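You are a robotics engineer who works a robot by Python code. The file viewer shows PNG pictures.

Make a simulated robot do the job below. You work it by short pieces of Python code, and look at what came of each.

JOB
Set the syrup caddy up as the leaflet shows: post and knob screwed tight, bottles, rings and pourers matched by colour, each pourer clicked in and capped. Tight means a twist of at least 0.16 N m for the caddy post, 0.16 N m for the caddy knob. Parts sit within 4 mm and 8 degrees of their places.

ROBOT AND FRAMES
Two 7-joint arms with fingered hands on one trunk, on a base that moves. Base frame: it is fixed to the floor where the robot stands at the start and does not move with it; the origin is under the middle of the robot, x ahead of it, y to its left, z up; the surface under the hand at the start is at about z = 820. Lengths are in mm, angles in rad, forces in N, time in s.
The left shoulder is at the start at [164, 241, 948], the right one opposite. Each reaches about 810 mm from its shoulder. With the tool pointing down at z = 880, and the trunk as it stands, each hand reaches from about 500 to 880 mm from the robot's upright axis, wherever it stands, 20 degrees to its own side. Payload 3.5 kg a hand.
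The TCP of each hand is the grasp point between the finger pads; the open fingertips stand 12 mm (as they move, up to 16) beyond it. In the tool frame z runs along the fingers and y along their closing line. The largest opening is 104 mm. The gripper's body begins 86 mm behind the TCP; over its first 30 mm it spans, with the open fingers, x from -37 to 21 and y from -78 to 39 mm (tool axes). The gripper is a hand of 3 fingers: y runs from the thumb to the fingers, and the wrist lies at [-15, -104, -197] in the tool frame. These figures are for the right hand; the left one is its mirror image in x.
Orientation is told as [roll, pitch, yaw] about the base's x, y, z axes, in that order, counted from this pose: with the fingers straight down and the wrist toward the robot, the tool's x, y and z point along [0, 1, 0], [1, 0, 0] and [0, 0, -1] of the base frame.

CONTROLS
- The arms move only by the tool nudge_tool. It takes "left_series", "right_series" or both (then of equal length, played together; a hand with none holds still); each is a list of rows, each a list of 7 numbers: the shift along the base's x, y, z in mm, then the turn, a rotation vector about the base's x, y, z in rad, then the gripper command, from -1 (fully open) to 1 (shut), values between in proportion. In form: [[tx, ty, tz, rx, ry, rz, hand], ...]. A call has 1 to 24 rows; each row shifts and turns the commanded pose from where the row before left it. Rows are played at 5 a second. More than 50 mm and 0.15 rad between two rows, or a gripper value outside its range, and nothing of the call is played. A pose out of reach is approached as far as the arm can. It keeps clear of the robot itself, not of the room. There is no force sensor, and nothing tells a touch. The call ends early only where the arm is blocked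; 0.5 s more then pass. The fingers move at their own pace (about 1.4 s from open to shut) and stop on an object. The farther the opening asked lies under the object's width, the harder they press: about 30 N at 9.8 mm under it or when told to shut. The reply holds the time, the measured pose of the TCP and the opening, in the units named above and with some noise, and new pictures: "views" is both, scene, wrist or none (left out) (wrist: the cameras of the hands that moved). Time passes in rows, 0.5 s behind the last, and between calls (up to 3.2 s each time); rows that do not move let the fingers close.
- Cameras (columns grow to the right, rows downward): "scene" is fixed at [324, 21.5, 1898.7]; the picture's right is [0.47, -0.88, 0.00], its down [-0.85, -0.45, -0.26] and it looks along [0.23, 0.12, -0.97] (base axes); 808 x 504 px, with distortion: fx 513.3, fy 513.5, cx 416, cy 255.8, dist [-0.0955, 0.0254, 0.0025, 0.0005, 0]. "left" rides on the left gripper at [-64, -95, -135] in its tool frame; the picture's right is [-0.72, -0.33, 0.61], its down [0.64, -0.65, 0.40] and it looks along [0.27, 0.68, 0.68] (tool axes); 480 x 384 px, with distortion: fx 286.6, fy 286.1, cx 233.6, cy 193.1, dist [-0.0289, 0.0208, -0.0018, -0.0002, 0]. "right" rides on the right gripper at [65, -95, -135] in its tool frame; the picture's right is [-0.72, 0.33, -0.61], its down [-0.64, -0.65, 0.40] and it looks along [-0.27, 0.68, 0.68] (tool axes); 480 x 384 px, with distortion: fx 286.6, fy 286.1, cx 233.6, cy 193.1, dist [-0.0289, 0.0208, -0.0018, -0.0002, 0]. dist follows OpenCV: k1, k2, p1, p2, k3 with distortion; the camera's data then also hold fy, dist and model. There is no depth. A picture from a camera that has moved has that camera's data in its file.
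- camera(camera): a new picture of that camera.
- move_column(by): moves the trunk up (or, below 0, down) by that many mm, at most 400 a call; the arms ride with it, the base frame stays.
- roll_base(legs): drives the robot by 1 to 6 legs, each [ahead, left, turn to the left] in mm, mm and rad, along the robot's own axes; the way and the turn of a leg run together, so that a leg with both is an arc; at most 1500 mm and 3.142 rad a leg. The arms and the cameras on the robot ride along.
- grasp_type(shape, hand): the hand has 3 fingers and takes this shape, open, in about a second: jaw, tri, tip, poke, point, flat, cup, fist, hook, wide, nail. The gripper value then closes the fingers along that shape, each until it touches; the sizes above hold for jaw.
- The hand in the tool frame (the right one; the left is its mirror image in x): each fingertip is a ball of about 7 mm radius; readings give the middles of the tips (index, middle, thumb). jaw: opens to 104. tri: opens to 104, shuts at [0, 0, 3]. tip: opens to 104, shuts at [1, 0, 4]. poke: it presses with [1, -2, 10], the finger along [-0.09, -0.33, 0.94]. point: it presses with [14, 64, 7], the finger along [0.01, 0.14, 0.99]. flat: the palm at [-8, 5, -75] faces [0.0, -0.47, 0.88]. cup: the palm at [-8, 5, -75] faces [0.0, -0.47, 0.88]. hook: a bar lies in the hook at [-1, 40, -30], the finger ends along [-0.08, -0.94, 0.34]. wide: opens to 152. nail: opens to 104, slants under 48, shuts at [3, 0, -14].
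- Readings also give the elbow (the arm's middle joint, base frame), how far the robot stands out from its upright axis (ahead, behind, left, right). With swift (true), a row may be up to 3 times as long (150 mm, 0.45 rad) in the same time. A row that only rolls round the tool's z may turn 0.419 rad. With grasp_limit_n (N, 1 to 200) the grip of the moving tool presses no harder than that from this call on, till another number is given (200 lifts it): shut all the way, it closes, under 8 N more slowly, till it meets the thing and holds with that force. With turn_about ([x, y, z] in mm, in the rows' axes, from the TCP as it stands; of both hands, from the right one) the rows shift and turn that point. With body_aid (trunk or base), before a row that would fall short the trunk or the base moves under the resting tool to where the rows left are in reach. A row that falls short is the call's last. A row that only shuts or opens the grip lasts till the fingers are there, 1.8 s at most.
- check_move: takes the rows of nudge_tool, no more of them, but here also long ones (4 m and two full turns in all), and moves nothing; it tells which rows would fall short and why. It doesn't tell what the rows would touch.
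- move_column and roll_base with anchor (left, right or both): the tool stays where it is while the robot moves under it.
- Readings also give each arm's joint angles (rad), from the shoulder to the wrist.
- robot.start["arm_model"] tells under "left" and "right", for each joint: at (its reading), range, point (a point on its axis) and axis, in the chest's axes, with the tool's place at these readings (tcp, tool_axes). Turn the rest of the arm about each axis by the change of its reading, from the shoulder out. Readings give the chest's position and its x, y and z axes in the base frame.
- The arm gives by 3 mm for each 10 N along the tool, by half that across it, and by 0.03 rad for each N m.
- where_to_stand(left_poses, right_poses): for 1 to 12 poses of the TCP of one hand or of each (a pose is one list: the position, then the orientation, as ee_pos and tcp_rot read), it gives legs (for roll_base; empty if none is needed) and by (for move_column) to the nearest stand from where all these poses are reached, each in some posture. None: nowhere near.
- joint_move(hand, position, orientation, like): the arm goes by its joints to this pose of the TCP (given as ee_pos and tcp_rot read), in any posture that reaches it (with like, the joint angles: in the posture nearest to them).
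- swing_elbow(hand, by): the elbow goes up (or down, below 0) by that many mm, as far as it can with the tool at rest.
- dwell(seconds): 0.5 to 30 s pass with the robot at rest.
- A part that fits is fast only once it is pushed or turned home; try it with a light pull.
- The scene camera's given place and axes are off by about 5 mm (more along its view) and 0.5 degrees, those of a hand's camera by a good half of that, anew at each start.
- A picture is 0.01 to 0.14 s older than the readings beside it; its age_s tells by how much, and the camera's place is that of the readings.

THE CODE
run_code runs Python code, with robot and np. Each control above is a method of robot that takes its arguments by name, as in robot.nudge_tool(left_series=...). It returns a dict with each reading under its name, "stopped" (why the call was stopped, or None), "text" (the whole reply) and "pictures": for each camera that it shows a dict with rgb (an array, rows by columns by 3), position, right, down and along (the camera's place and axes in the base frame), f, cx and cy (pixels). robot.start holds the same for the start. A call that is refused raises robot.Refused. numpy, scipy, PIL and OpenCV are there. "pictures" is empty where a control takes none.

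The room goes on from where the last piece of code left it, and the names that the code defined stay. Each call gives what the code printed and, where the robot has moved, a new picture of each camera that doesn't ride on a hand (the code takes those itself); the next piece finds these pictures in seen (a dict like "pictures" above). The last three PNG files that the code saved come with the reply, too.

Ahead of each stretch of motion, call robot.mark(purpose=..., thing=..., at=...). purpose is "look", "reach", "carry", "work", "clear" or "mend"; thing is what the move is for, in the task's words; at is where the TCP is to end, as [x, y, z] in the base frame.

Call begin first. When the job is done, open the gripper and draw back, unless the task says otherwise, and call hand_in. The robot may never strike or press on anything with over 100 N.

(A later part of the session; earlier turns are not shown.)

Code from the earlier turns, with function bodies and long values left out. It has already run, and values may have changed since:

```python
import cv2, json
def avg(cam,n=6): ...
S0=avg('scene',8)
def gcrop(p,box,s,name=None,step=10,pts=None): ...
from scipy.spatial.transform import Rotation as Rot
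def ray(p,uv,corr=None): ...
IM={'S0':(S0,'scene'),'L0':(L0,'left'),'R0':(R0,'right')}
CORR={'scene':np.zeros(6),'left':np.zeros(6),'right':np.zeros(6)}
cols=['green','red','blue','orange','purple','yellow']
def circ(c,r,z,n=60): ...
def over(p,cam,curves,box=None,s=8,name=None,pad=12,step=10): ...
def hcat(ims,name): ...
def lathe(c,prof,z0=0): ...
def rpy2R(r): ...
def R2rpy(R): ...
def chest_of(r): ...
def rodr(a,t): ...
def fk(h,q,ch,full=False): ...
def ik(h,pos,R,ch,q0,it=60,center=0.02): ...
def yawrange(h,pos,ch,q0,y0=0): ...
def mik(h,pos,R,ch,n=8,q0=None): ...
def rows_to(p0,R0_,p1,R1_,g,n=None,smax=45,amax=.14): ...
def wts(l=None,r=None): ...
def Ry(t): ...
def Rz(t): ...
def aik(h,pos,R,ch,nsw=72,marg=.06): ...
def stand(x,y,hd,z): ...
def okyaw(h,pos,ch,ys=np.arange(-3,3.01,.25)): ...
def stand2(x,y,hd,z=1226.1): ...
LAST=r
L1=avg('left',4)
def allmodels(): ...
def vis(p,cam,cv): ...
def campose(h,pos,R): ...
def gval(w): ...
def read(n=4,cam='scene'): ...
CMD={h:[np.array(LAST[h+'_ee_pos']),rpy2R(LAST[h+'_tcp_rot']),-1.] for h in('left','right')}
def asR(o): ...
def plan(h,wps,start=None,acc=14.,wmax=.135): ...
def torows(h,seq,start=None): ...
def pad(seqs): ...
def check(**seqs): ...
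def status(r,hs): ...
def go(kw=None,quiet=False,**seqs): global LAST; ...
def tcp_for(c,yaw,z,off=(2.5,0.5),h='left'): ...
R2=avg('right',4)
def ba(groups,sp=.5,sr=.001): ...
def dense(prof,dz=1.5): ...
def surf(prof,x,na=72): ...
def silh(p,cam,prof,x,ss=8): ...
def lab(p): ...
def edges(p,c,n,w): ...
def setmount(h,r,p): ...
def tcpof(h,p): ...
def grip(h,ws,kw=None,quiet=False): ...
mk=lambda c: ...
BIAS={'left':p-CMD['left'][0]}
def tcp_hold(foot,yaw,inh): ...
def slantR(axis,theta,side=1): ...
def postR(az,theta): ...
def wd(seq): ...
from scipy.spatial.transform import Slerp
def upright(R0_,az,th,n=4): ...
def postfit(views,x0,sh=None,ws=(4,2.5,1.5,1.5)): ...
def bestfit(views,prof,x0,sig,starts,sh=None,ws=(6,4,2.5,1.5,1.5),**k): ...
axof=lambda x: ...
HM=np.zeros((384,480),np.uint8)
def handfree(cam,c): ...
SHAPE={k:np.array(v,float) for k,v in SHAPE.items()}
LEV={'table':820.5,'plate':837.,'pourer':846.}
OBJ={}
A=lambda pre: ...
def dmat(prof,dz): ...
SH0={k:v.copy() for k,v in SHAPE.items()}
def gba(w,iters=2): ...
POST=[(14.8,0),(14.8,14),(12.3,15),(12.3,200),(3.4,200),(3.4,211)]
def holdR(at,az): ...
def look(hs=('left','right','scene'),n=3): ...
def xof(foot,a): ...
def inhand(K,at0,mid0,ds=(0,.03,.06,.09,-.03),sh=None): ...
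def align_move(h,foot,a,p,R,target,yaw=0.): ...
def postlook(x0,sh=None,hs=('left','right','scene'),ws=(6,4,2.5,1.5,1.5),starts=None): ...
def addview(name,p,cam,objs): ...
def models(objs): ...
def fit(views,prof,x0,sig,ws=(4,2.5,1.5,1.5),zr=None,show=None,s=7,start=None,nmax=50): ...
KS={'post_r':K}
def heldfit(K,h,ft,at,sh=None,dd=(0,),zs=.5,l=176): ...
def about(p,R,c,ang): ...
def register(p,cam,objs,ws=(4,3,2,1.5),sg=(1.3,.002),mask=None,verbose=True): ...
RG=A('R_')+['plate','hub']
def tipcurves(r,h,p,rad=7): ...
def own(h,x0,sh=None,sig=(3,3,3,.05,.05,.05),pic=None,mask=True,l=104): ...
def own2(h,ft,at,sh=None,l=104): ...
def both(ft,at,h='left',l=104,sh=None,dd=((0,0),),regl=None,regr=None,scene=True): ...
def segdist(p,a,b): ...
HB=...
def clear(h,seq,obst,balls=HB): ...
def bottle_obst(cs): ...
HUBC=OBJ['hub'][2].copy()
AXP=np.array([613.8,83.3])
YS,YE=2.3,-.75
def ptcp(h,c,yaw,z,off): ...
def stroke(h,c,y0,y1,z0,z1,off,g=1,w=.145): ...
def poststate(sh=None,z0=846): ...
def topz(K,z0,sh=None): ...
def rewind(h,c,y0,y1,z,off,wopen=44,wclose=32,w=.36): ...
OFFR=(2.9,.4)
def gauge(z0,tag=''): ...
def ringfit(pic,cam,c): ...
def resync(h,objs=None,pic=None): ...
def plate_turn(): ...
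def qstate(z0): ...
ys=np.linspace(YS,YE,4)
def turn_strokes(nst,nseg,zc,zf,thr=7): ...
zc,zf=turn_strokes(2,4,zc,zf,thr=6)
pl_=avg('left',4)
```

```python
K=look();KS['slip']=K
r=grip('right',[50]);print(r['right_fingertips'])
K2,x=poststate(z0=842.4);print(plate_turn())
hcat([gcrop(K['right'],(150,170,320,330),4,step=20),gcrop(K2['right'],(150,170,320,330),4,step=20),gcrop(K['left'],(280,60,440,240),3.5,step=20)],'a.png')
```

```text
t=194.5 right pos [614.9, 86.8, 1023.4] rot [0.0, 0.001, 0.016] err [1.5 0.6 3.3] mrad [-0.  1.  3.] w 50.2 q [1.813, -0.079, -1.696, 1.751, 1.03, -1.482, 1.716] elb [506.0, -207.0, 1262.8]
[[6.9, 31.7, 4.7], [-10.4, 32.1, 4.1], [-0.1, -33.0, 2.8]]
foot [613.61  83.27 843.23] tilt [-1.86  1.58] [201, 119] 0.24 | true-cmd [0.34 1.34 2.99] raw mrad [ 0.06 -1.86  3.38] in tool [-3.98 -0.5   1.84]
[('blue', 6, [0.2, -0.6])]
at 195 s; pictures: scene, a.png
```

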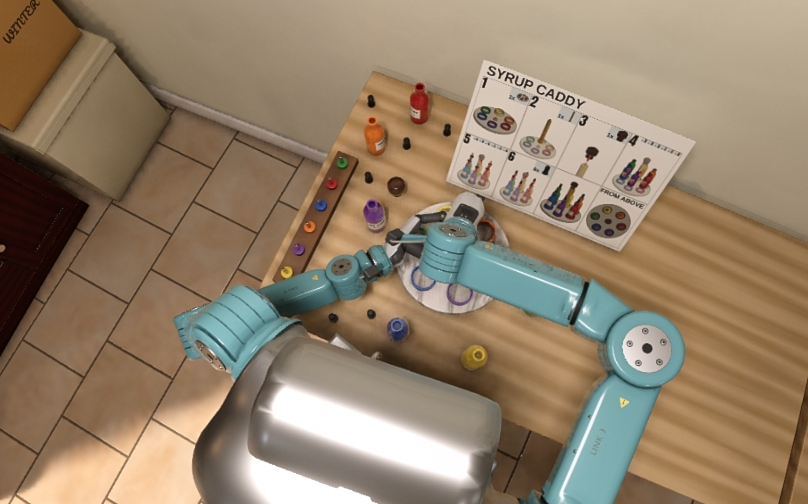

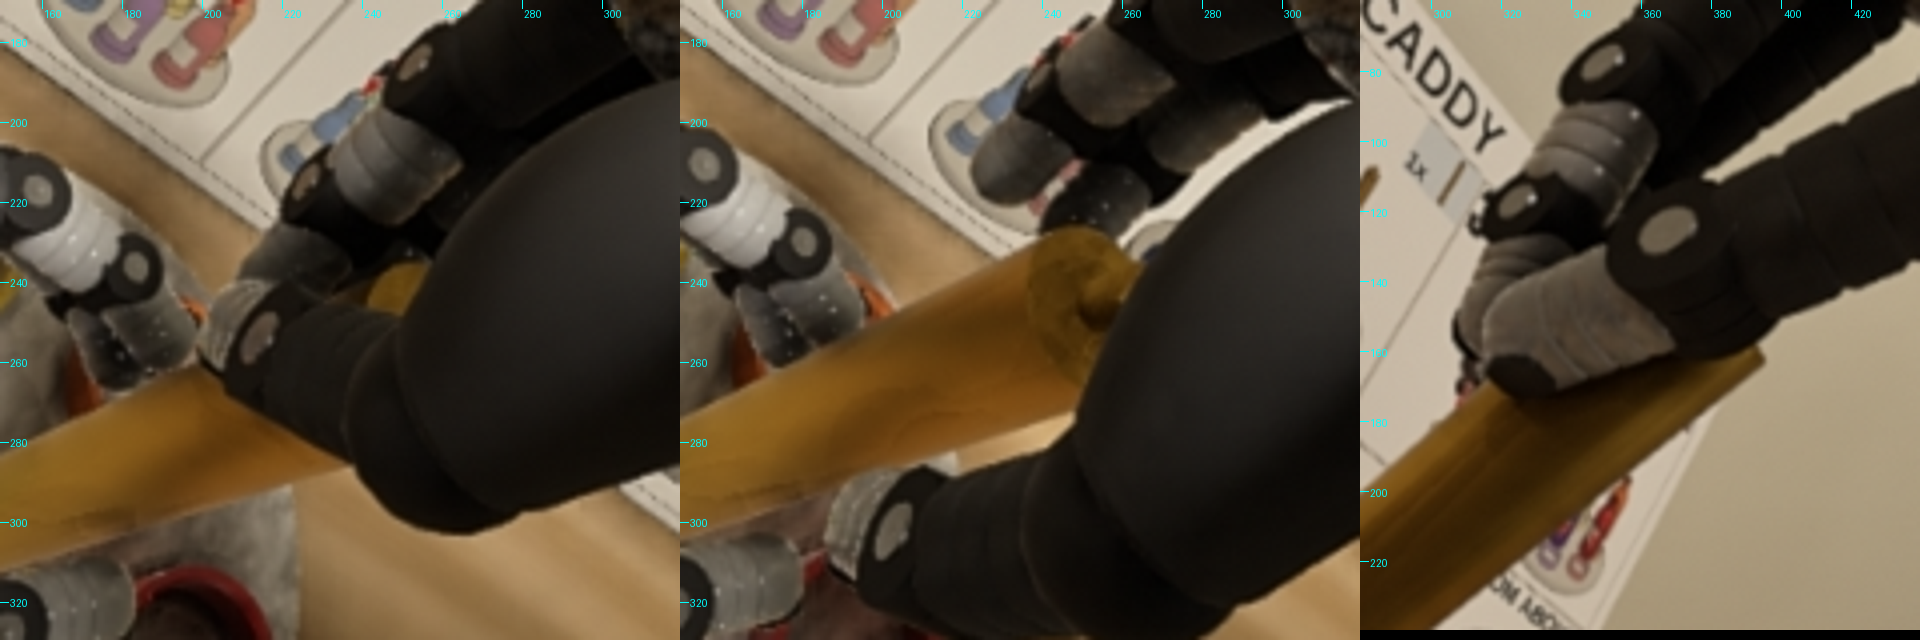

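```python
pl_=avg('left',4);Kl=register(pl_,'left',['B_red','c3','R_red','plate'],verbose=False);p,R=tcpof('left',Kl)
x,n,e=fit([(Kl,'left',lambda c:handfree('left',c))],POST,[614,83.2,842.5],[.3,.3,4,.003,.003,.05],ws=(2.5,1.5))
t=R.T@(np.r_[x[:2],p[2]]-p);print('post in left tool',t,x[:3])
CMD['left']=[p,R,CMD['left'][2]];BIAS['left']=np.zeros(3)
seq=[(*about(p,R,AXP,-k),1) for k in np.arange(0,.45,.05)]
print(check(left=seq),clear('left',seq,bottle_obst(cols)))
def imgyaw(a,b):
    """yaw of the camera between two pictures, from the still background"""
    ga,gb=[cv2.cvtColor(q['rgb'],cv2.COLOR_RGB2GRAY) for q in(a,b)]
    return ga,gb
def lstate(tag):
    pic=avg('left',3);p0,R0_=tcpof('left',pic);e0=Rot.from_matrix(R0_@CMD['left'][1].T).as_rotvec()*1000
    print(tag,'raw mrad',e0,'d',p0-CMD['left'][0],LAST['left_grip_width'],LAST['left_fingertips'],'plate',[(a,b) for a,b,c in plate_turn()]);return pic,e0[2]
lstate('open')
robot.mark(purpose='work',thing='caddy post',at=[float(v) for v in p])
grip('left',[0],kw=dict(grasp_limit_n=25),quiet=True);lstate('shut')
for k in range(4):
    go(left=[(*about(CMD['left'][0],CMD['left'][1],AXP,-.06),1)],quiet=True);lstate('%.2f'%(.06*(k+1)))
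```

```text
post in left tool [-0.2   0.34  3.99] [614.2   82.94 842.37]
(9, 'every row is in reach') {'purple_body': (4, 8, 5), 'purple_neck': (-3, 8, 5)}
open raw mrad [-0.32  1.04  0.08] d [-0.33 -1.32  2.3 ] 36.1 [[-6.2, 25.4, 4.8], [10.9, 25.1, 4.2], [-0.5, -26.5, 2.9]] plate [('blue', 6)]
shut raw mrad [0.13 0.34 1.32] d [-0.07 -1.33  2.45] 19.2 [[-6.5, 16.3, 4.2], [10.7, 17.4, 3.3], [-0.3, -17.0, 2.8]] plate [('blue', 5)]
0.06 raw mrad [-1.   -0.13  1.87] d [-0.24 -1.36  1.03] 18.4 [[-6.5, 16.3, 4.2], [11.6, 15.4, 4.3], [-0.3, -17.0, 2.8]] plate [('blue', 5)]
0.12 raw mrad [ 0.15 -2.62  8.4 ] d [-0.08 -1.63  1.81] 18.1 [[-6.5, 16.3, 4.2], [11.5, 15.1, 2.7], [-0.1, -18.6, 3.5]] plate [('blue', 5)]
0.18 raw mrad [-2.04  3.59  2.05] d [ 0.34 -1.42  1.03] 17.8 [[-6.5, 16.3, 4.2], [11.4, 16.8, 3.9], [0.0, -17.0, 2.8]] plate [('blue', 6)]
0.24 raw mrad [-2.99  1.8   5.54] d [-0.09 -1.64  1.58] 17.7 [[-6.5, 16.3, 4.2], [11.4, 16.8, 3.9], [0.5, -18.2, 3.9]] plate [('blue', 4)]
at 198 s; pictures: scene
```

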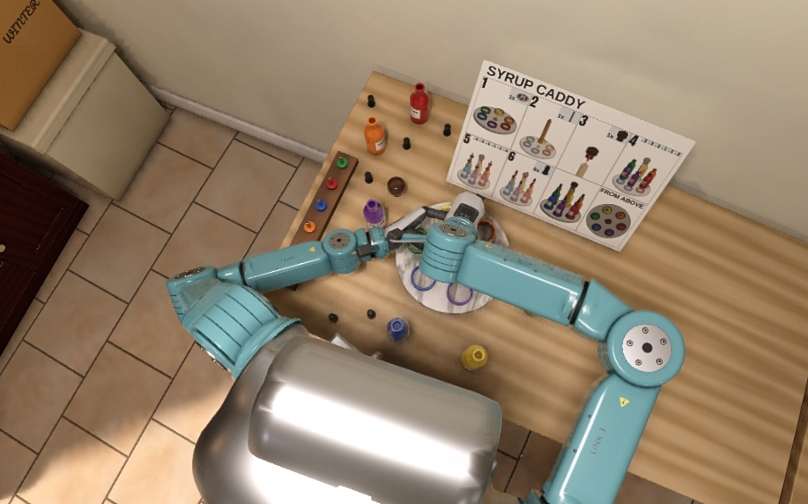

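```python
def leaf_pose(a,b,cam,mask):
    """rigid motion of the camera from a to b, from features on the leaflet"""
    ga,gb=[cv2.cvtColor(q['rgb'],cv2.COLOR_RGB2GRAY) for q in(a,b)]
    f=cv2.goodFeaturesToTrack(ga,200,.03,5,mask=mask);g2,st,er=cv2.calcOpticalFlowPyrLK(ga,gb,f,None,winSize=(15,15),maxLevel=2)
    f=f[st[:,0]==1,0];g2=g2[st[:,0]==1,0];return f,g2
pa,ea=lstate('loaded')
grip('left',[36],quiet=True);pb,eb=lstate('free')
m=(1-HM)*255;m=m.astype(np.uint8);cv2.fillPoly(m,[np.array([(110,330),(350,100),(480,0),(480,200),(170,384),(110,384)])],0)
f,g2=leaf_pose(pa,pb,'left',m);t,d0=ray(pa,f);_,d1=ray(pa,g2)
daz=np.arctan2(d1[:,1],d1[:,0])-np.arctan2(d0[:,1],d0[:,0]);print(len(f),'background azimuth shift mrad',np.percentile(daz*1000,[25,50,75]))
print('camera moved',pb['position']-pa['position'])
hcat([gcrop(pa,(0,0,480,384),2,step=40),gcrop(pb,(0,0,480,384),2,step=40)],'a.png')
```

```text
loaded raw mrad [-2.99  1.8   5.54] d [-0.09 -1.64  1.58] 17.7 [[-6.5, 16.3, 4.2], [11.4, 16.8, 3.9], [0.5, -18.2, 3.9]] plate [('blue', 4)]
free raw mrad [-2.33  6.12  0.63] d [-0.59 -1.42  1.93] 36.2 [[-5.5, 25.7, 3.0], [10.8, 25.7, 2.8], [0.5, -26.4, 2.8]] plate [('blue', 5)]
200 background azimuth shift mrad [5.47 6.1  7.24]
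camera moved [0.4 0.7 0.9]
at 200 s; pictures: scene, a.png
```

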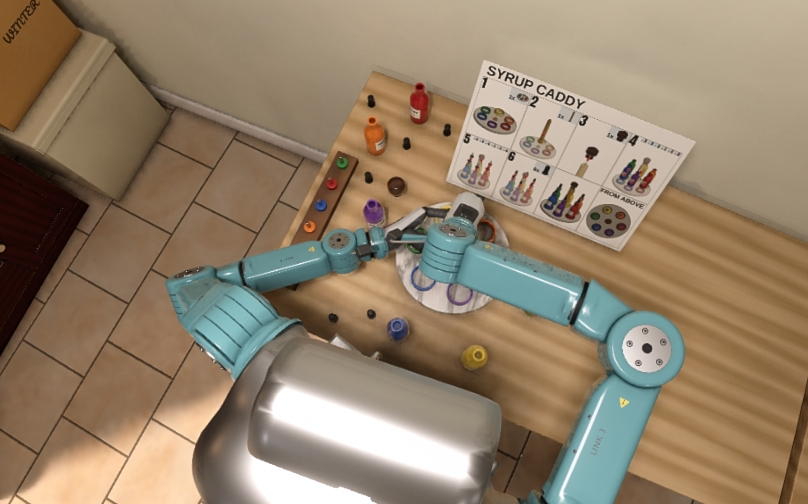

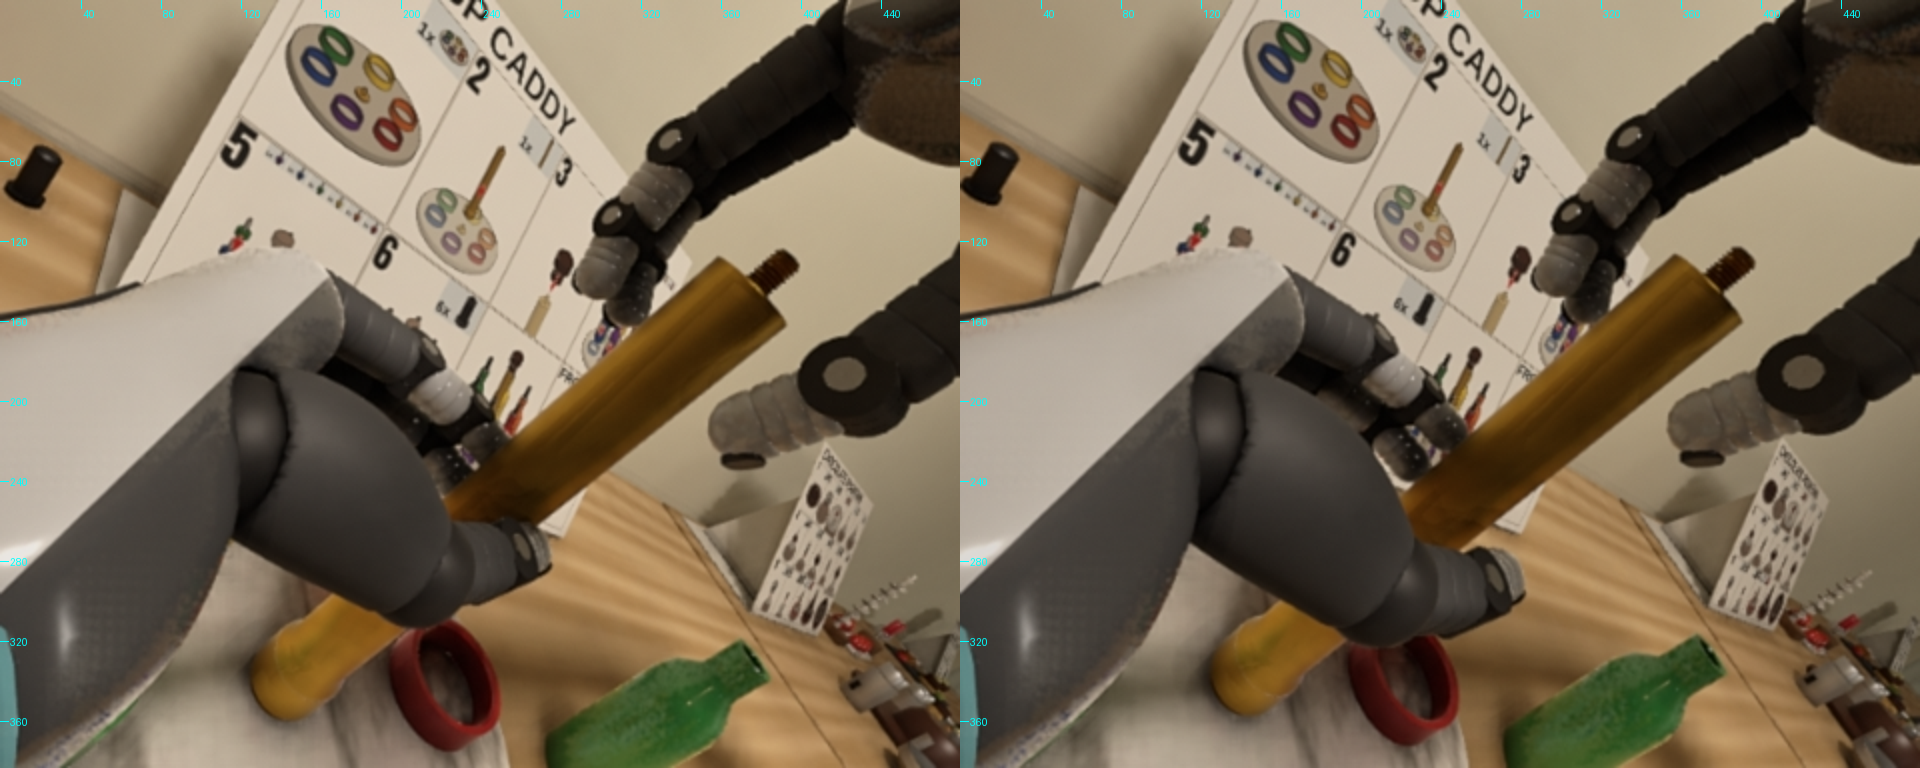

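```python
p0,R0_=CMD['left'][0].copy(),CMD['left'][1].copy()
s=[(*about(p0,R0_,AXP,k),gval(36)) for k in(.06,.18,.3,.37)]
print(clear('left',s,bottle_obst(cols)),check(left=s))
go(left=s,quiet=True);pf,ef=lstate('open')
grip('left',[0],kw=dict(grasp_limit_n=30),quiet=True);ps,es=lstate('shut');PIC=[ps]
for k in range(3):
    c=CMD['left'];go(left=[(*about(c[0],c[1],AXP,-j),1) for j in(.06,.12)],quiet=True);pic,e_=lstate('%.2f'%(.12*(k+1)));PIC.append(pic)
    if e_-ef>13:break
hcat([gcrop(q,(200,190,300,300),4.5,step=20) for q in PIC],'a.png')
```

```text
{'blue_body': (35, 3, 6), 'blue_neck': (35, 3, 6), 'purple_body': (34, 0, 5), 'purple_neck': (32, 0, 5)} (4, 'every row is in reach')
open raw mrad [-0.49  4.   -2.2 ] d [-0.37 -1.08  0.87] 36.7 [[-6.5, 24.4, 3.5], [10.4, 25.4, 2.5], [0.0, -26.7, 3.2]] plate []
shut raw mrad [-1.98  8.85 -3.21] d [ 0.31 -2.23  0.58] 17.6 [[-8.0, 17.0, 3.4], [9.1, 17.7, 4.1], [-0.4, -15.7, 3.5]] plate []
0.12 raw mrad [0.8  2.99 4.29] d [ 0.96 -2.12  0.33] 17.0 [[-7.2, 16.6, 4.7], [10.0, 17.9, 3.0], [0.3, -16.7, 2.6]] plate [('blue', 5)]
0.24 raw mrad [-0.49  1.55  6.46] d [ 0.31 -1.58  1.27] 16.3 [[-7.2, 16.6, 4.7], [10.0, 17.9, 3.0], [-1.4, -17.4, 3.2]] plate [('blue', 5)]
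0.36 raw mrad [-1.4   0.85  8.73] d [-0.4  -2.18  0.78] 16.4 [[-7.2, 16.6, 4.7], [11.1, 16.2, 2.9], [-1.4, -17.4, 3.2]] plate []
at 205 s; pictures: scene, a.png
```

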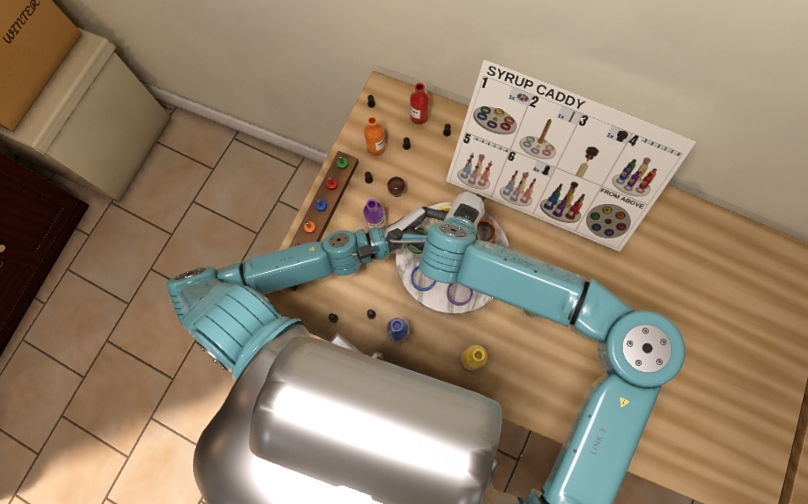

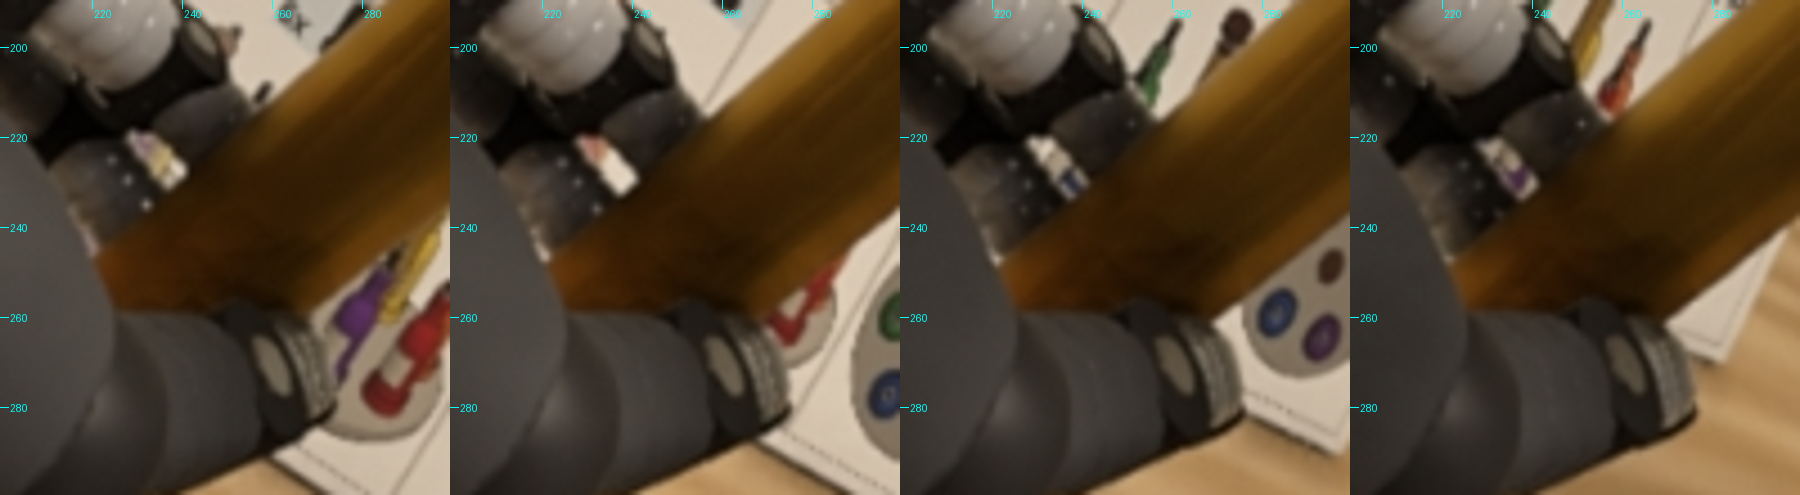

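```python
pa=PIC[-1];robot.mark(purpose='clear',thing='caddy post',at=[660,290,960])
grip('left',[60],quiet=True);pb,eb=lstate('free')
f,g2=leaf_pose(pa,pb,'left',m);t,d0=ray(pa,f);_,d1=ray(pa,g2)
daz=np.arctan2(d1[:,1],d1[:,0])-np.arctan2(d0[:,1],d0[:,0]);print('background azimuth shift mrad',np.percentile(daz*1000,[25,50,75]),'camera moved',pb['position']-pa['position'])
print(LAST['text'])
sh=[];kn=[(KS['post_r']['right'],'right'),(IM['R10'][0],'right'),(L1,'left'),(R2,'right'),(KS['up3']['right'],'right'),(S0,'scene')]
hcat([gcrop(KS['post_r']['right'],(185,175,230,222),12,step=20),gcrop(R2,(180,58,212,95),14,step=20),gcrop(KS['up3']['right'],(190,60,220,95),14,step=20),gcrop(KS['up2']['left'],(205,30,290,165),4,step=20)],'a.png')
```

```text
free raw mrad [-1.52  0.42 -0.68] d [-0.6  -1.92  1.25] 58.6 [[-6.1, 37.2, 3.7], [11.6, 37.3, 4.3], [0.3, -38.2, 3.4]] plate [('blue', 5)]
background azimuth shift mrad [5.47 6.17 7.9 ] camera moved [0.9 1.3 0.4]
time: 206.7
left_ee_pos: [614.5, 83.8, 951.8]
left_tcp_rot: [-1.521, -0.001, 0.112]
left_grip_width: 58.6
left_shape: jaw
left_fingertips: [[-6.1, 37.2, 3.7], [11.6, 37.3, 4.3], [0.3, -38.2, 3.4]]
left_joint angles: [-0.127, 0.71, -0.41, 2.075, -0.504, 0.033, 2.553]
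left_elbow: [282.0, 455.9, 988.4]
right_ee_pos: [614.5, 87.3, 1023.1]
right_tcp_rot: [0.0, 0.001, 0.016]
right_grip_width: 50.1
right_shape: jaw
right_fingertips: [[6.9, 31.7, 4.7], [-10.4, 32.1, 4.1], [-0.1, -33.0, 2.8]]
right_joint angles: [1.819, -0.079, -1.693, 1.752, 1.033, -1.487, 1.714]
right_elbow: [505.2, -207.1, 1259.4]
left joints allow a turn about the tool's z of: [6.283, -3.316]
trunk travel left (down, up): [-320.0, 434.0]
robot x, y, heading: [179.4, 40.7, -0.169]
stands out: [486.0, 240.0, 505.0, 297.0]
chest position: [223.6, 32.0, 1226.2]
chest axes: [[0.9802, -0.1631, -0.1121], [0.1642, 0.9864, 0.0], [0.1106, -0.0184, 0.9937]]
at 207 s; pictures: scene, a.png
```

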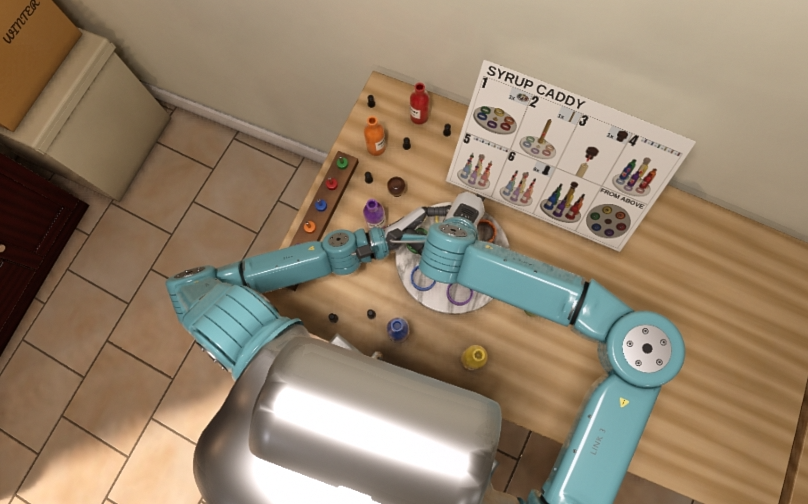

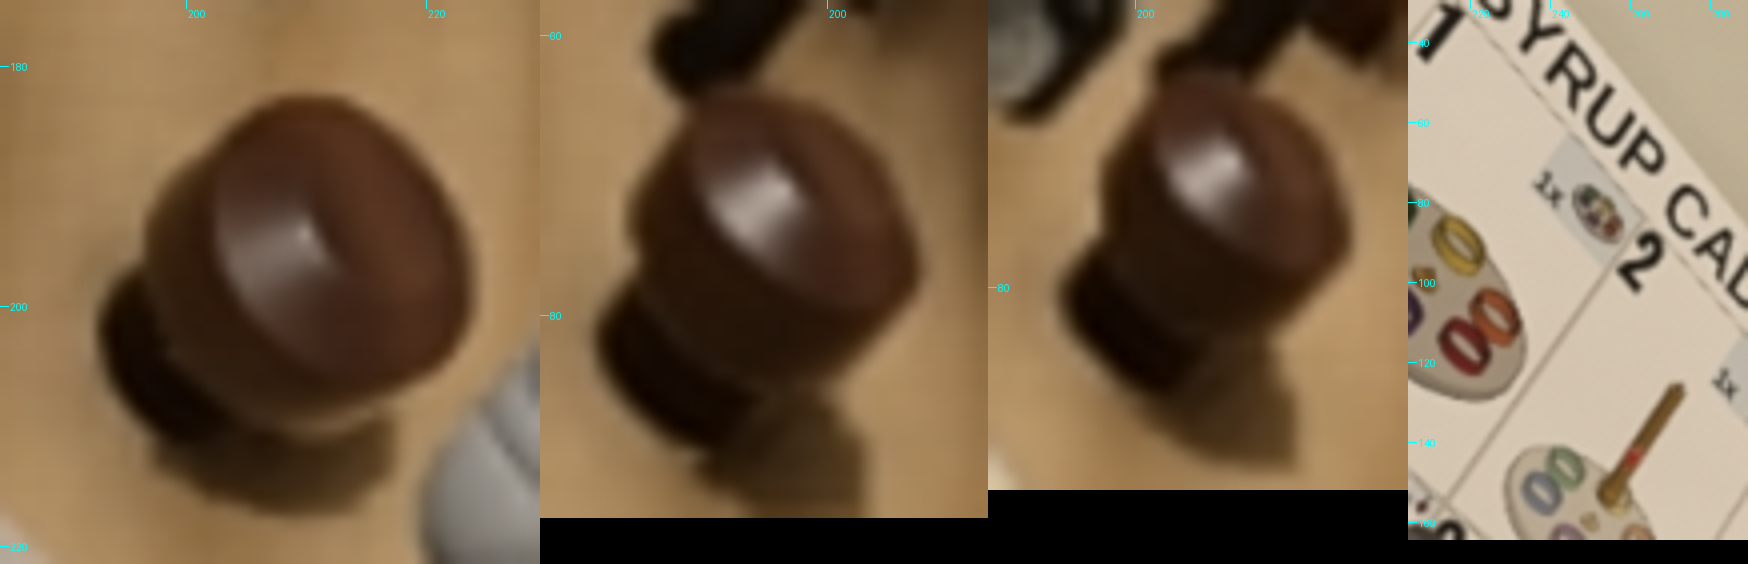

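```python
SHAPE['knob']=SH0['knob']=np.array([(12.5,0),(12.5,14),(19,21),(19.5,37),(14,41),(5,44)],float)
SH0['knob']=SH0['knob'].copy()
addview('R11',KS['post_r']['right'],'right',['R_blue','R_purple','B_purple','knob','c4','P_green','P_red','P_blue'])
addview('R12',KS['fallen2']['right'],'right',['R_blue','R_purple','R_green','R_yellow','R_red','B_green','B_orange','knob','c1','c2','plate','hub'])
addview('L11',KS['fallen2']['left'],'left',['R_blue','R_purple','R_green','R_yellow','R_red','B_green','plate','hub'])
addview('L12',KS['up3']['left'],'left',['R_red','B_red','c3','plate'])
addview('L13',KS['pre2']['left'],'left',['R_red','B_green','plate'])
addview('R13',KS['scr0']['right'],'right',['R_blue','R_purple','R_red','R_orange','B_blue','c5','c6','plate'])
addview('R14',KS['fallen']['right'],'right',['R_blue','R_purple','R_green','R_yellow','hub','plate'])
SHAPE['pourer']=np.array([(12,0),(12,9),(3.2,9.2),(3,34)],float);SH0['pourer']=SHAPE['pourer'].copy();LEV['pourer']=846.
for w in(3,2.5,2,1.5,1.5):st=gba(w)
print(st)
for c in CORR:print(c,CORR[c][:3],np.degrees(CORR[c][3:]))
print(LEV);print({k:v.round(1).tolist() for k,v in SHAPE.items()});print({k:v[2].round(1).tolist() for k,v in OBJ.items()})
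sh=[];print(fit([(IM[i][0],IM[i][1]) for i in('R11','R10','R2','L1','S0')],SHAPE['knob'].tolist(),[*OBJ['knob'][2],LEV['table']],[2,2,.1,1e-4,1e-4,.3],show=sh,s=10));hcat(sh,'a.png')
```

```text
{'ES0': 0.16, 'ES9': 0.24, 'EL0': 0.19, 'EL1': 0.15, 'EL2': 0.2, 'EL5': 0.21, 'EL6': 0.16, 'ER0': 0.14, 'ER1': 0.12, 'ER2': 0.16, 'ER10': 0.14, 'EL10': 0.11, 'ER11': 0.14, 'ER12': 0.17, 'EL11': 0.16, 'EL12': 0.11, 'EL13': 0.48, 'ER13': 0.17, 'ER14': 0.13}
scene [ 0.1  -2.41 -8.2 ] [-0.25  0.12 -0.58]
left [-2.47  0.22  2.34] [-0.17  0.03 -0.15]
right [-0.82 -1.14 -0.29] [ 0.16 -0.12 -0.01]
{'table': np.float64(819.9718089757421), 'plate': np.float64(839.1350746644345), 'pourer': np.float64(841.4769875091871)}
{'ring': [[27.3, 0.0], [27.3, 15.6]], 'bottle': [[21.3, 0.0], [21.3, 0.9], [21.4, 78.0], [19.0, 89.2], [10.4, 101.7], [11.0, 123.2]], 'post': [[14.9, -0.0], [14.7, 14.0], [12.2, 15.1], [12.3, 199.1], [3.4, 200.0], [3.3, 210.5]], 'cap': [[9.0, -0.0], [9.1, 3.3], [6.7, 6.7], [6.6, 30.6]], 'plate': [[124.5, -0.0], [124.2, 17.7]], 'pourer': [[10.1, -0.0], [12.3, 13.2], [4.4, 9.9], [3.5, 35.0]], 'knob': [[13.2, -0.0], [12.2, 13.8], [18.6, 20.4], [19.7, 37.0], [14.1, 41.9], [5.0, 44.0]], 'hub': [[12.8, -0.0], [12.8, 3.5], [3.5, 2.0], [3.8, 14.1]]}
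{'R_green': [604.9, 164.6], 'B_green': [600.6, -118.1], 'P_green': [682.8, 400.9], 'R_red': [623.0, 1.9], 'B_red': [885.1, 313.4], 'P_red': [628.0, 395.6], 'R_blue': [539.1, 116.1], 'B_blue': [414.2, 107.3], 'P_blue': [573.5, 390.3], 'R_orange': [688.9, 50.5], 'B_orange': [764.9, 362.4], 'P_orange': [519.1, 385.6], 'R_purple': [548.3, 34.8], 'B_purple': [602.2, 269.3], 'P_purple': [464.2, 380.2], 'R_yellow': [679.9, 131.8], 'B_yellow': [440.2, -52.5], 'P_yellow': [409.7, 375.0], 'c1': [860.0, 430.3], 'c2': [802.3, 301.7], 'c3': [878.3, 235.7], 'c4': [686.3, 336.4], 'c5': [374.8, 243.2], 'c6': [420.6, 177.0], 'post0': [791.1, 235.7], 'knob': [691.7, 266.7], 'hub': [613.9, 83.3], 'plate': [614.0, 83.5]}
(array([691.4 , 266.1 , 820.05,  -0.  ,  -0.  ,   0.07]), [73, 62, 57, 78, 47], 0.29078100103312554)
at 207 s; pictures: none, as the robot has not moved
```

```python
HUBC=OBJ['hub'][2].copy();AXP=HUBC.copy()
resync('right',RG)
cr=CMD['right'][0].copy();cl=CMD['left'][0].copy();Rl=CMD['left'][1].copy()
PARK=((660,-190,1065),1.3)
sr=plan('right',[(cr+[0,0,58],CMD['right'][1],gval(52),22,25),(PARK[0],PARK[1],gval(60),40)],wmax=.12)
KN=OBJ['knob'][2];YK=.85
Rk=asR(YK);sl=Slerp([0,1],Rot.from_matrix([Rl,Rk]))
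pre=tcp_for(KN,YK,905,off=(1.5,.5))
sl_=[tuple(CMD['left'])]*5+plan('left',[(cl+[0,3,52],Rl,gval(60),16,20),(cl+[4,60,70],sl(.08).as_matrix(),gval(60),22,30),((665,230,1020),sl(.55).as_matrix(),gval(64),40,80),(pre+[0,0,60],Rk,gval(64),35,30),(pre,Rk,gval(64),20)],wmax=.095,acc=10)
def obst_all(skip=(),bottles=cols):
    o=bottle_obst([c for c in bottles if c not in skip]);o['post']=([*AXP,840],[*AXP,1045],12.5);return o
print(check(left=sl_,right=sr),min(wd(sl_)))
print(clear('left',sl_+[(pre-[0,0,54],Rk,0)],obst_all(),HB[3:]))
for q,Q,_ in sl_[5::2]:
    print(q,'wrist',q+Q@[15,-104,-197],'cam',q+Q@[-64,-95,-135])
```

```text
(35, 'every row is in reach') 245
{'purple_body': (27, 0, 2), 'purple_neck': (17, 35, 1), 'post': (39, 35, 3)}
[613.32  87.06 956.72] wrist [488.12 271.86 951.66] cam [ 504.29  207.31 1027.41]
[613.33  88.78 985.83] wrist [488.12 273.57 980.79] cam [ 504.29  209.02 1056.54]
[ 614.9   112.23 1011.08] wrist [ 486.29  294.65 1016.83] cam [ 505.36  227.22 1089.33]
[ 619.31  148.64 1021.32] wrist [ 484.47  324.3  1049.83] cam [ 509.6   251.43 1114.83]
[ 629.09  167.32 1021.5 ] wrist [ 487.65  329.   1082.38] cam [ 521.29  249.91 1135.1 ]
[ 639.14  184.86 1021.08] wrist [ 494.22  327.74 1112.92] cam [ 535.87  244.61 1151.9 ]
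[ 649.19  202.41 1020.66] wrist [ 504.12  322.35 1140.74] cam [ 552.94  237.54 1165.05]
[ 658.98  219.36 1019.67] wrist [ 517.06  313.01 1164.37] cam [ 571.98  228.95 1173.56]
[ 666.78  231.79 1014.33] wrist [ 530.82  297.88 1178.64] cam [ 590.43  216.73 1173.36]
[ 672.61  239.75 1004.8 ] wrist [ 544.79  278.15 1183.8 ] cam [ 607.75  201.65 1165.08]
[677.91 246.55 994.21] wrist [ 560.32  256.69 1183.73] cam [ 625.47  186.46 1152.27]
[683.22 253.36 983.61] wrist [ 577.84  234.79 1179.57] cam [ 644.05  172.39 1136.11]
[688.52 260.16 973.01] wrist [ 597.09  213.05 1171.18] cam [ 663.21  159.88 1116.71]
[692.47 265.23 943.82] wrist [ 612.39  197.29 1140.86] cam [ 677.7   151.8  1078.96]
[692.53 265.3  909.73] wrist [ 612.62  197.07 1106.73] cam [ 677.91  151.69 1044.73]
at 207 s; pictures: scene
```

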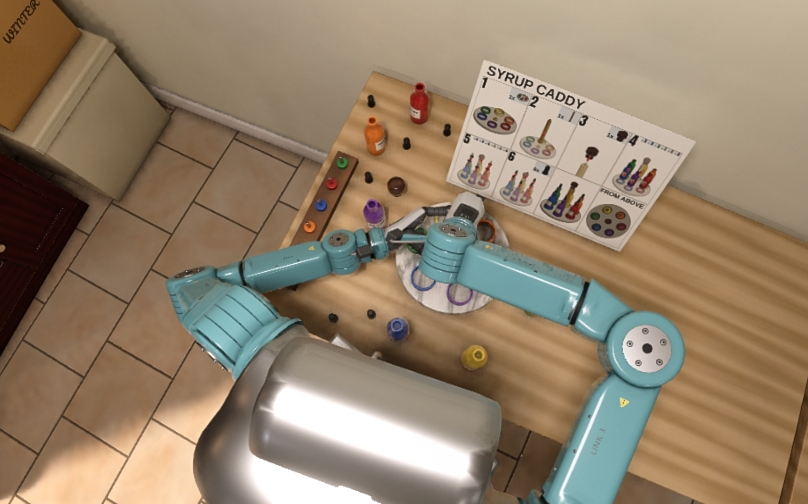

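```python
robot.mark(purpose='reach',thing='caddy knob',at=[float(v) for v in tcp_for(KN,YK,851)])
r=go(left=sl_,right=sr);print('jaw',r['left_fingertips'])
r=robot.grasp_type(shape='tri',hand='left');LAST=r;CMD['left'][2]=-1.;print(r['left_fingertips'],r['left_grip_width'],r['left_ee_pos'])
K=look();KS['knob0']=K
hcat([gcrop(K['left'],(0,0,480,384),2,step=40),gcrop(K['right'],(0,0,480,384),2,step=40)],'a.png')
```

```text
t=214.5 left pos [692.9, 264.5, 905.8] rot [0.002, 0.006, 0.848] err [ 0.4 -0.8  0.8] mrad [-3.  5. -2.] w 63.0 q [1.03, 0.873, -1.185, 2.011, 0.56, -1.895, 1.948] elb [490.0, 447.6, 1103.8]
t=214.5 right pos [662.4, -188.6, 1063.5] rot [0.002, -0.003, 1.289] err [ 2.4  1.4 -1.5] mrad [  3.   1. -11.] w 58.7 q [1.604, 0.749, -1.333, 1.55, 1.915, -1.244, -0.698] elb [409.3, -431.3, 1211.7]
jaw [[-5.9, 37.5, 3.9], [10.8, 38.8, 4.1], [0.1, -39.3, 3.2]]
[[-9.5, 57.1, 3.6], [8.8, 58.3, 3.6], [-0.4, -59.6, 1.9]] 96.4 [693.0, 264.7, 906.3]
at 216 s; pictures: scene, a.png
```

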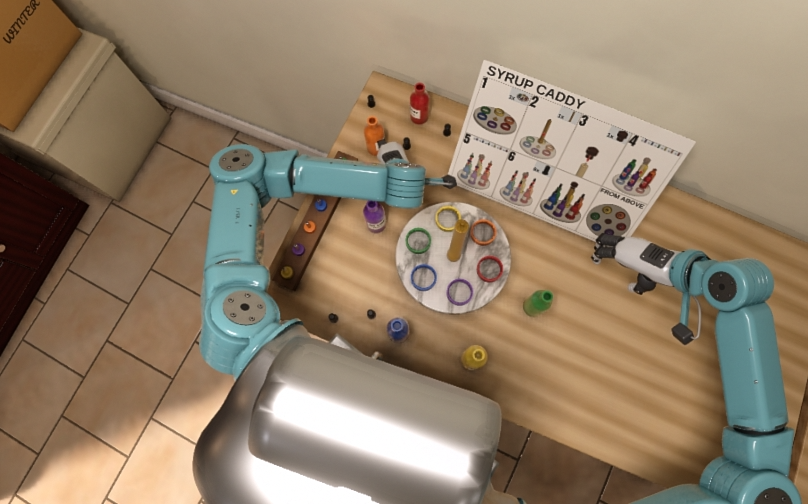

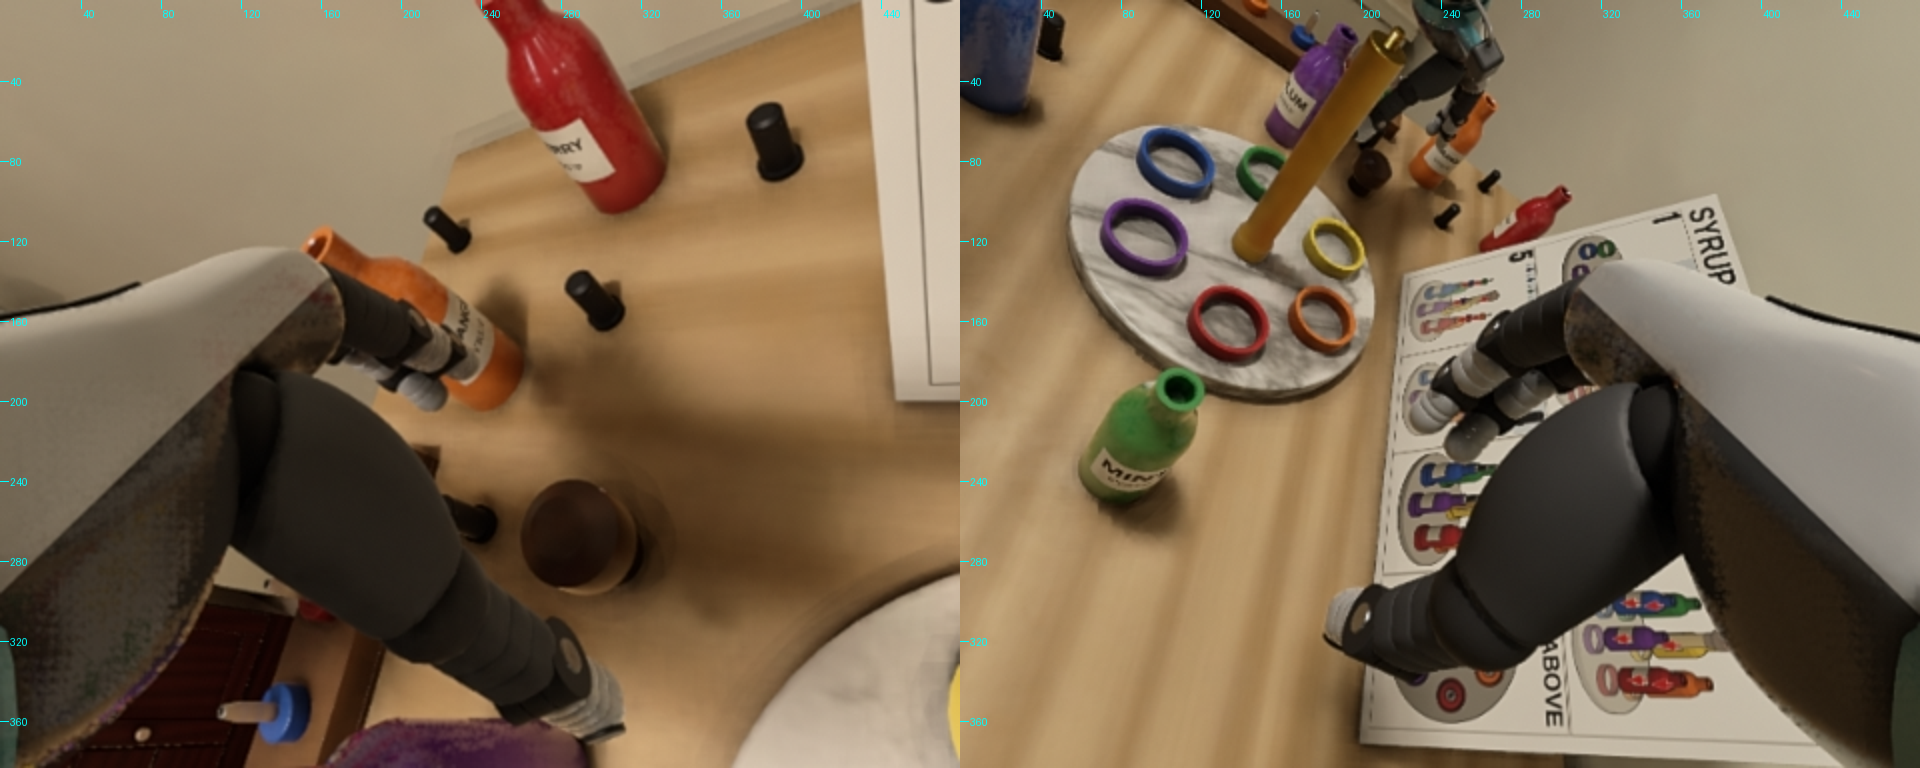

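```python
def locate(h,pic,obj,prof=None,z=None,sh=None,ws=(5,3,2,1.5),sig=(3,3,.05,1e-5,1e-5,.2),zr=None):
    ty,lv,xy=OBJ[obj];prof=prof or SHAPE[ty].tolist()
    x,n,e=fit([(pic,h,lambda c:handfree(h,c))],prof,[*xy,LEV[lv] if z is None else z],sig,ws=ws,show=sh,zr=zr);print(obj,x[:3],x[:2]-xy,n,round(e,2));return x
Kl=register(K['left'],'left',['B_red','c1','c2','c3','B_orange','plate','P_blue']);sh=[]
x=locate('left',Kl,'knob',sh=sh);resync('left',pic=Kl);print(CMD['left'][0],R2rpy(CMD['left'][1]))
KNOB=SHAPE['knob'].tolist();KN=x[:2].copy()
tg=tcp_for(KN,YK,851.5,off=(0,.3))
r=go(left=plan('left',[(tg+[0,0,30],YK,gval(66),18,10),(tg,YK,gval(52),10)],acc=10));print(r['left_fingertips'])
pic=avg('left',3);Kl=register(pic,'left',['B_red','c1','c2','c3','B_orange','plate']);x=locate('left',Kl,'knob',sh=sh);p,R=tcpof('left',Kl);print('knob in tool',R.T@(x[:3]-p));hcat(sh,'a.png')
```

```text
reg left shift [-0.23 -0.35  0.59] mrad [ 0.02 -0.93 -0.45] n 704 med 0.24
knob [692.27 267.29 819.97] [0.53 0.62] [84] 0.2
[692.01 263.36 906.54] [0.   0.01 0.85]
t=217.4 left pos [693.8, 265.5, 856.9] rot [-0.004, -0.026, 0.85] err [ 1.7 -1.6  5.4] mrad [ 17. -20.  -0.] w 46.8 q [0.97, 0.85, -1.267, 1.93, 0.452, -1.792, 1.998] elb [484.4, 440.4, 1085.3]
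[[-9.5, 29.4, 4.0], [8.8, 28.1, 2.6], [0.8, -30.8, 3.3]]
reg left shift [-0.89 -1.1   0.37] mrad [-1.49 -1.62  0.4 ] n 625 med 0.30
knob [695.83 267.18 819.97] [4.1  0.51] [1] 0.14
knob in tool [-1.12  2.12 37.6 ]
at 217 s; pictures: scene, a.png
```

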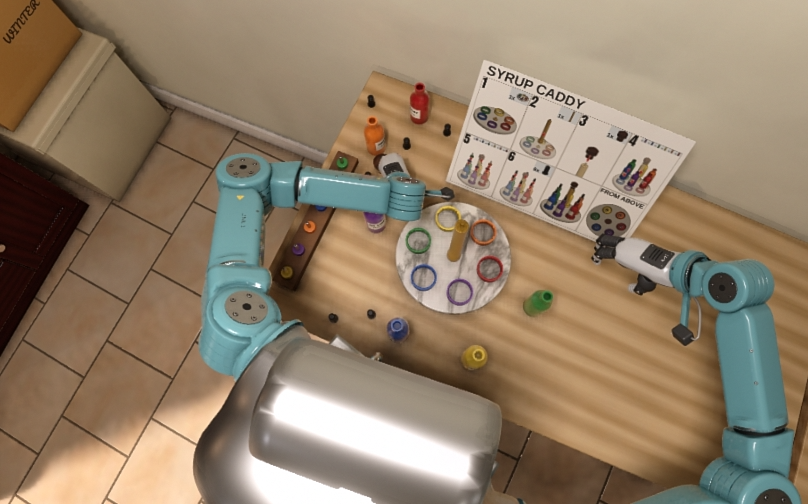

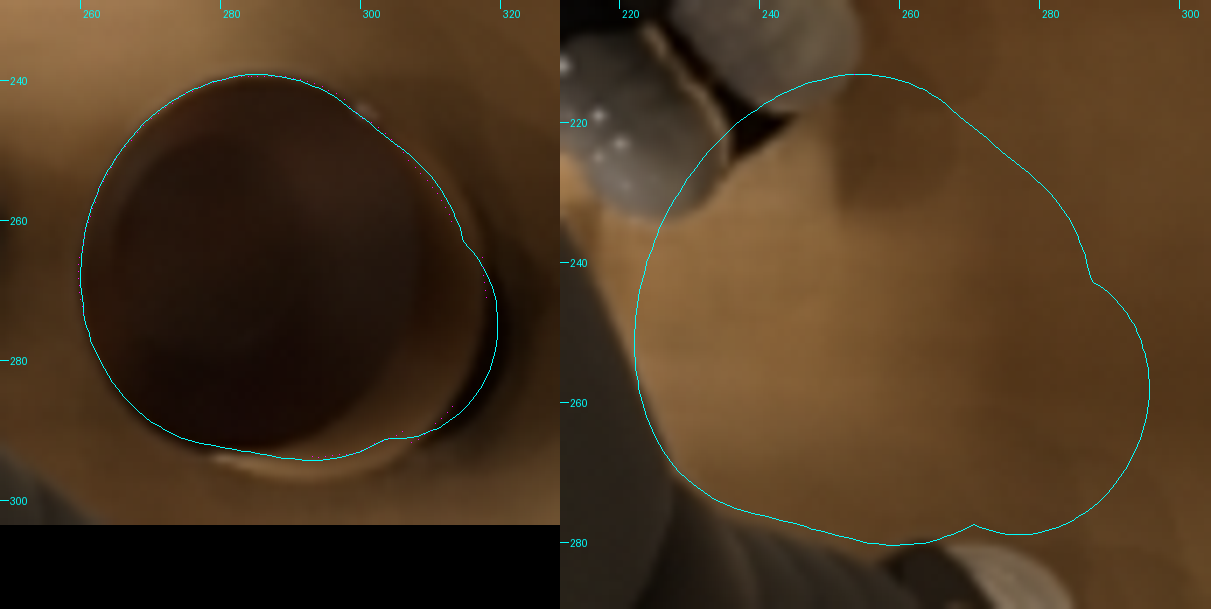

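```python
K=look();KS['knob1']=K;print(LAST['text'])
gcrop(K['left'],(0,0,480,384),3,'a.png',step=40);gcrop(K['right'],(130,0,320,160),7,'b.png',step=20);gcrop(K['scene'],(320,110,500,270),7,'c.png',step=20)
```

```text
time: 217.4
left_ee_pos: [693.8, 265.5, 856.9]
left_tcp_rot: [-0.004, -0.026, 0.85]
left_grip_width: 46.8
left_shape: tri
left_fingertips: [[-9.5, 29.4, 4.0], [8.8, 28.1, 2.6], [0.8, -30.8, 3.3]]
left_joint angles: [0.97, 0.85, -1.267, 1.93, 0.452, -1.792, 1.998]
left_elbow: [484.4, 440.4, 1085.3]
right_ee_pos: [660.9, -189.3, 1064.4]
right_tcp_rot: [0.0, -0.003, 1.289]
right_grip_width: 58.7
right_shape: jaw
right_fingertips: [[5.6, 35.8, 4.6], [-11.1, 36.4, 3.3], [-0.6, -38.4, 2.9]]
right_joint angles: [1.606, 0.75, -1.333, 1.552, 1.916, -1.246, -0.698]
right_elbow: [409.3, -431.3, 1211.7]
left joints allow a turn about the tool's z of: [1.571, -1.222]
trunk travel left (down, up): [-320.0, 434.0]
robot x, y, heading: [179.4, 40.7, -0.171]
stands out: [567.0, 240.0, 518.0, 498.0]
chest position: [221.6, 29.3, 1225.3]
chest axes: [[0.9803, -0.1631, -0.1113], [0.1642, 0.9864, 0.0007], [0.1097, -0.019, 0.9938]]
at 217 s; pictures: a.png, b.png, c.png
```

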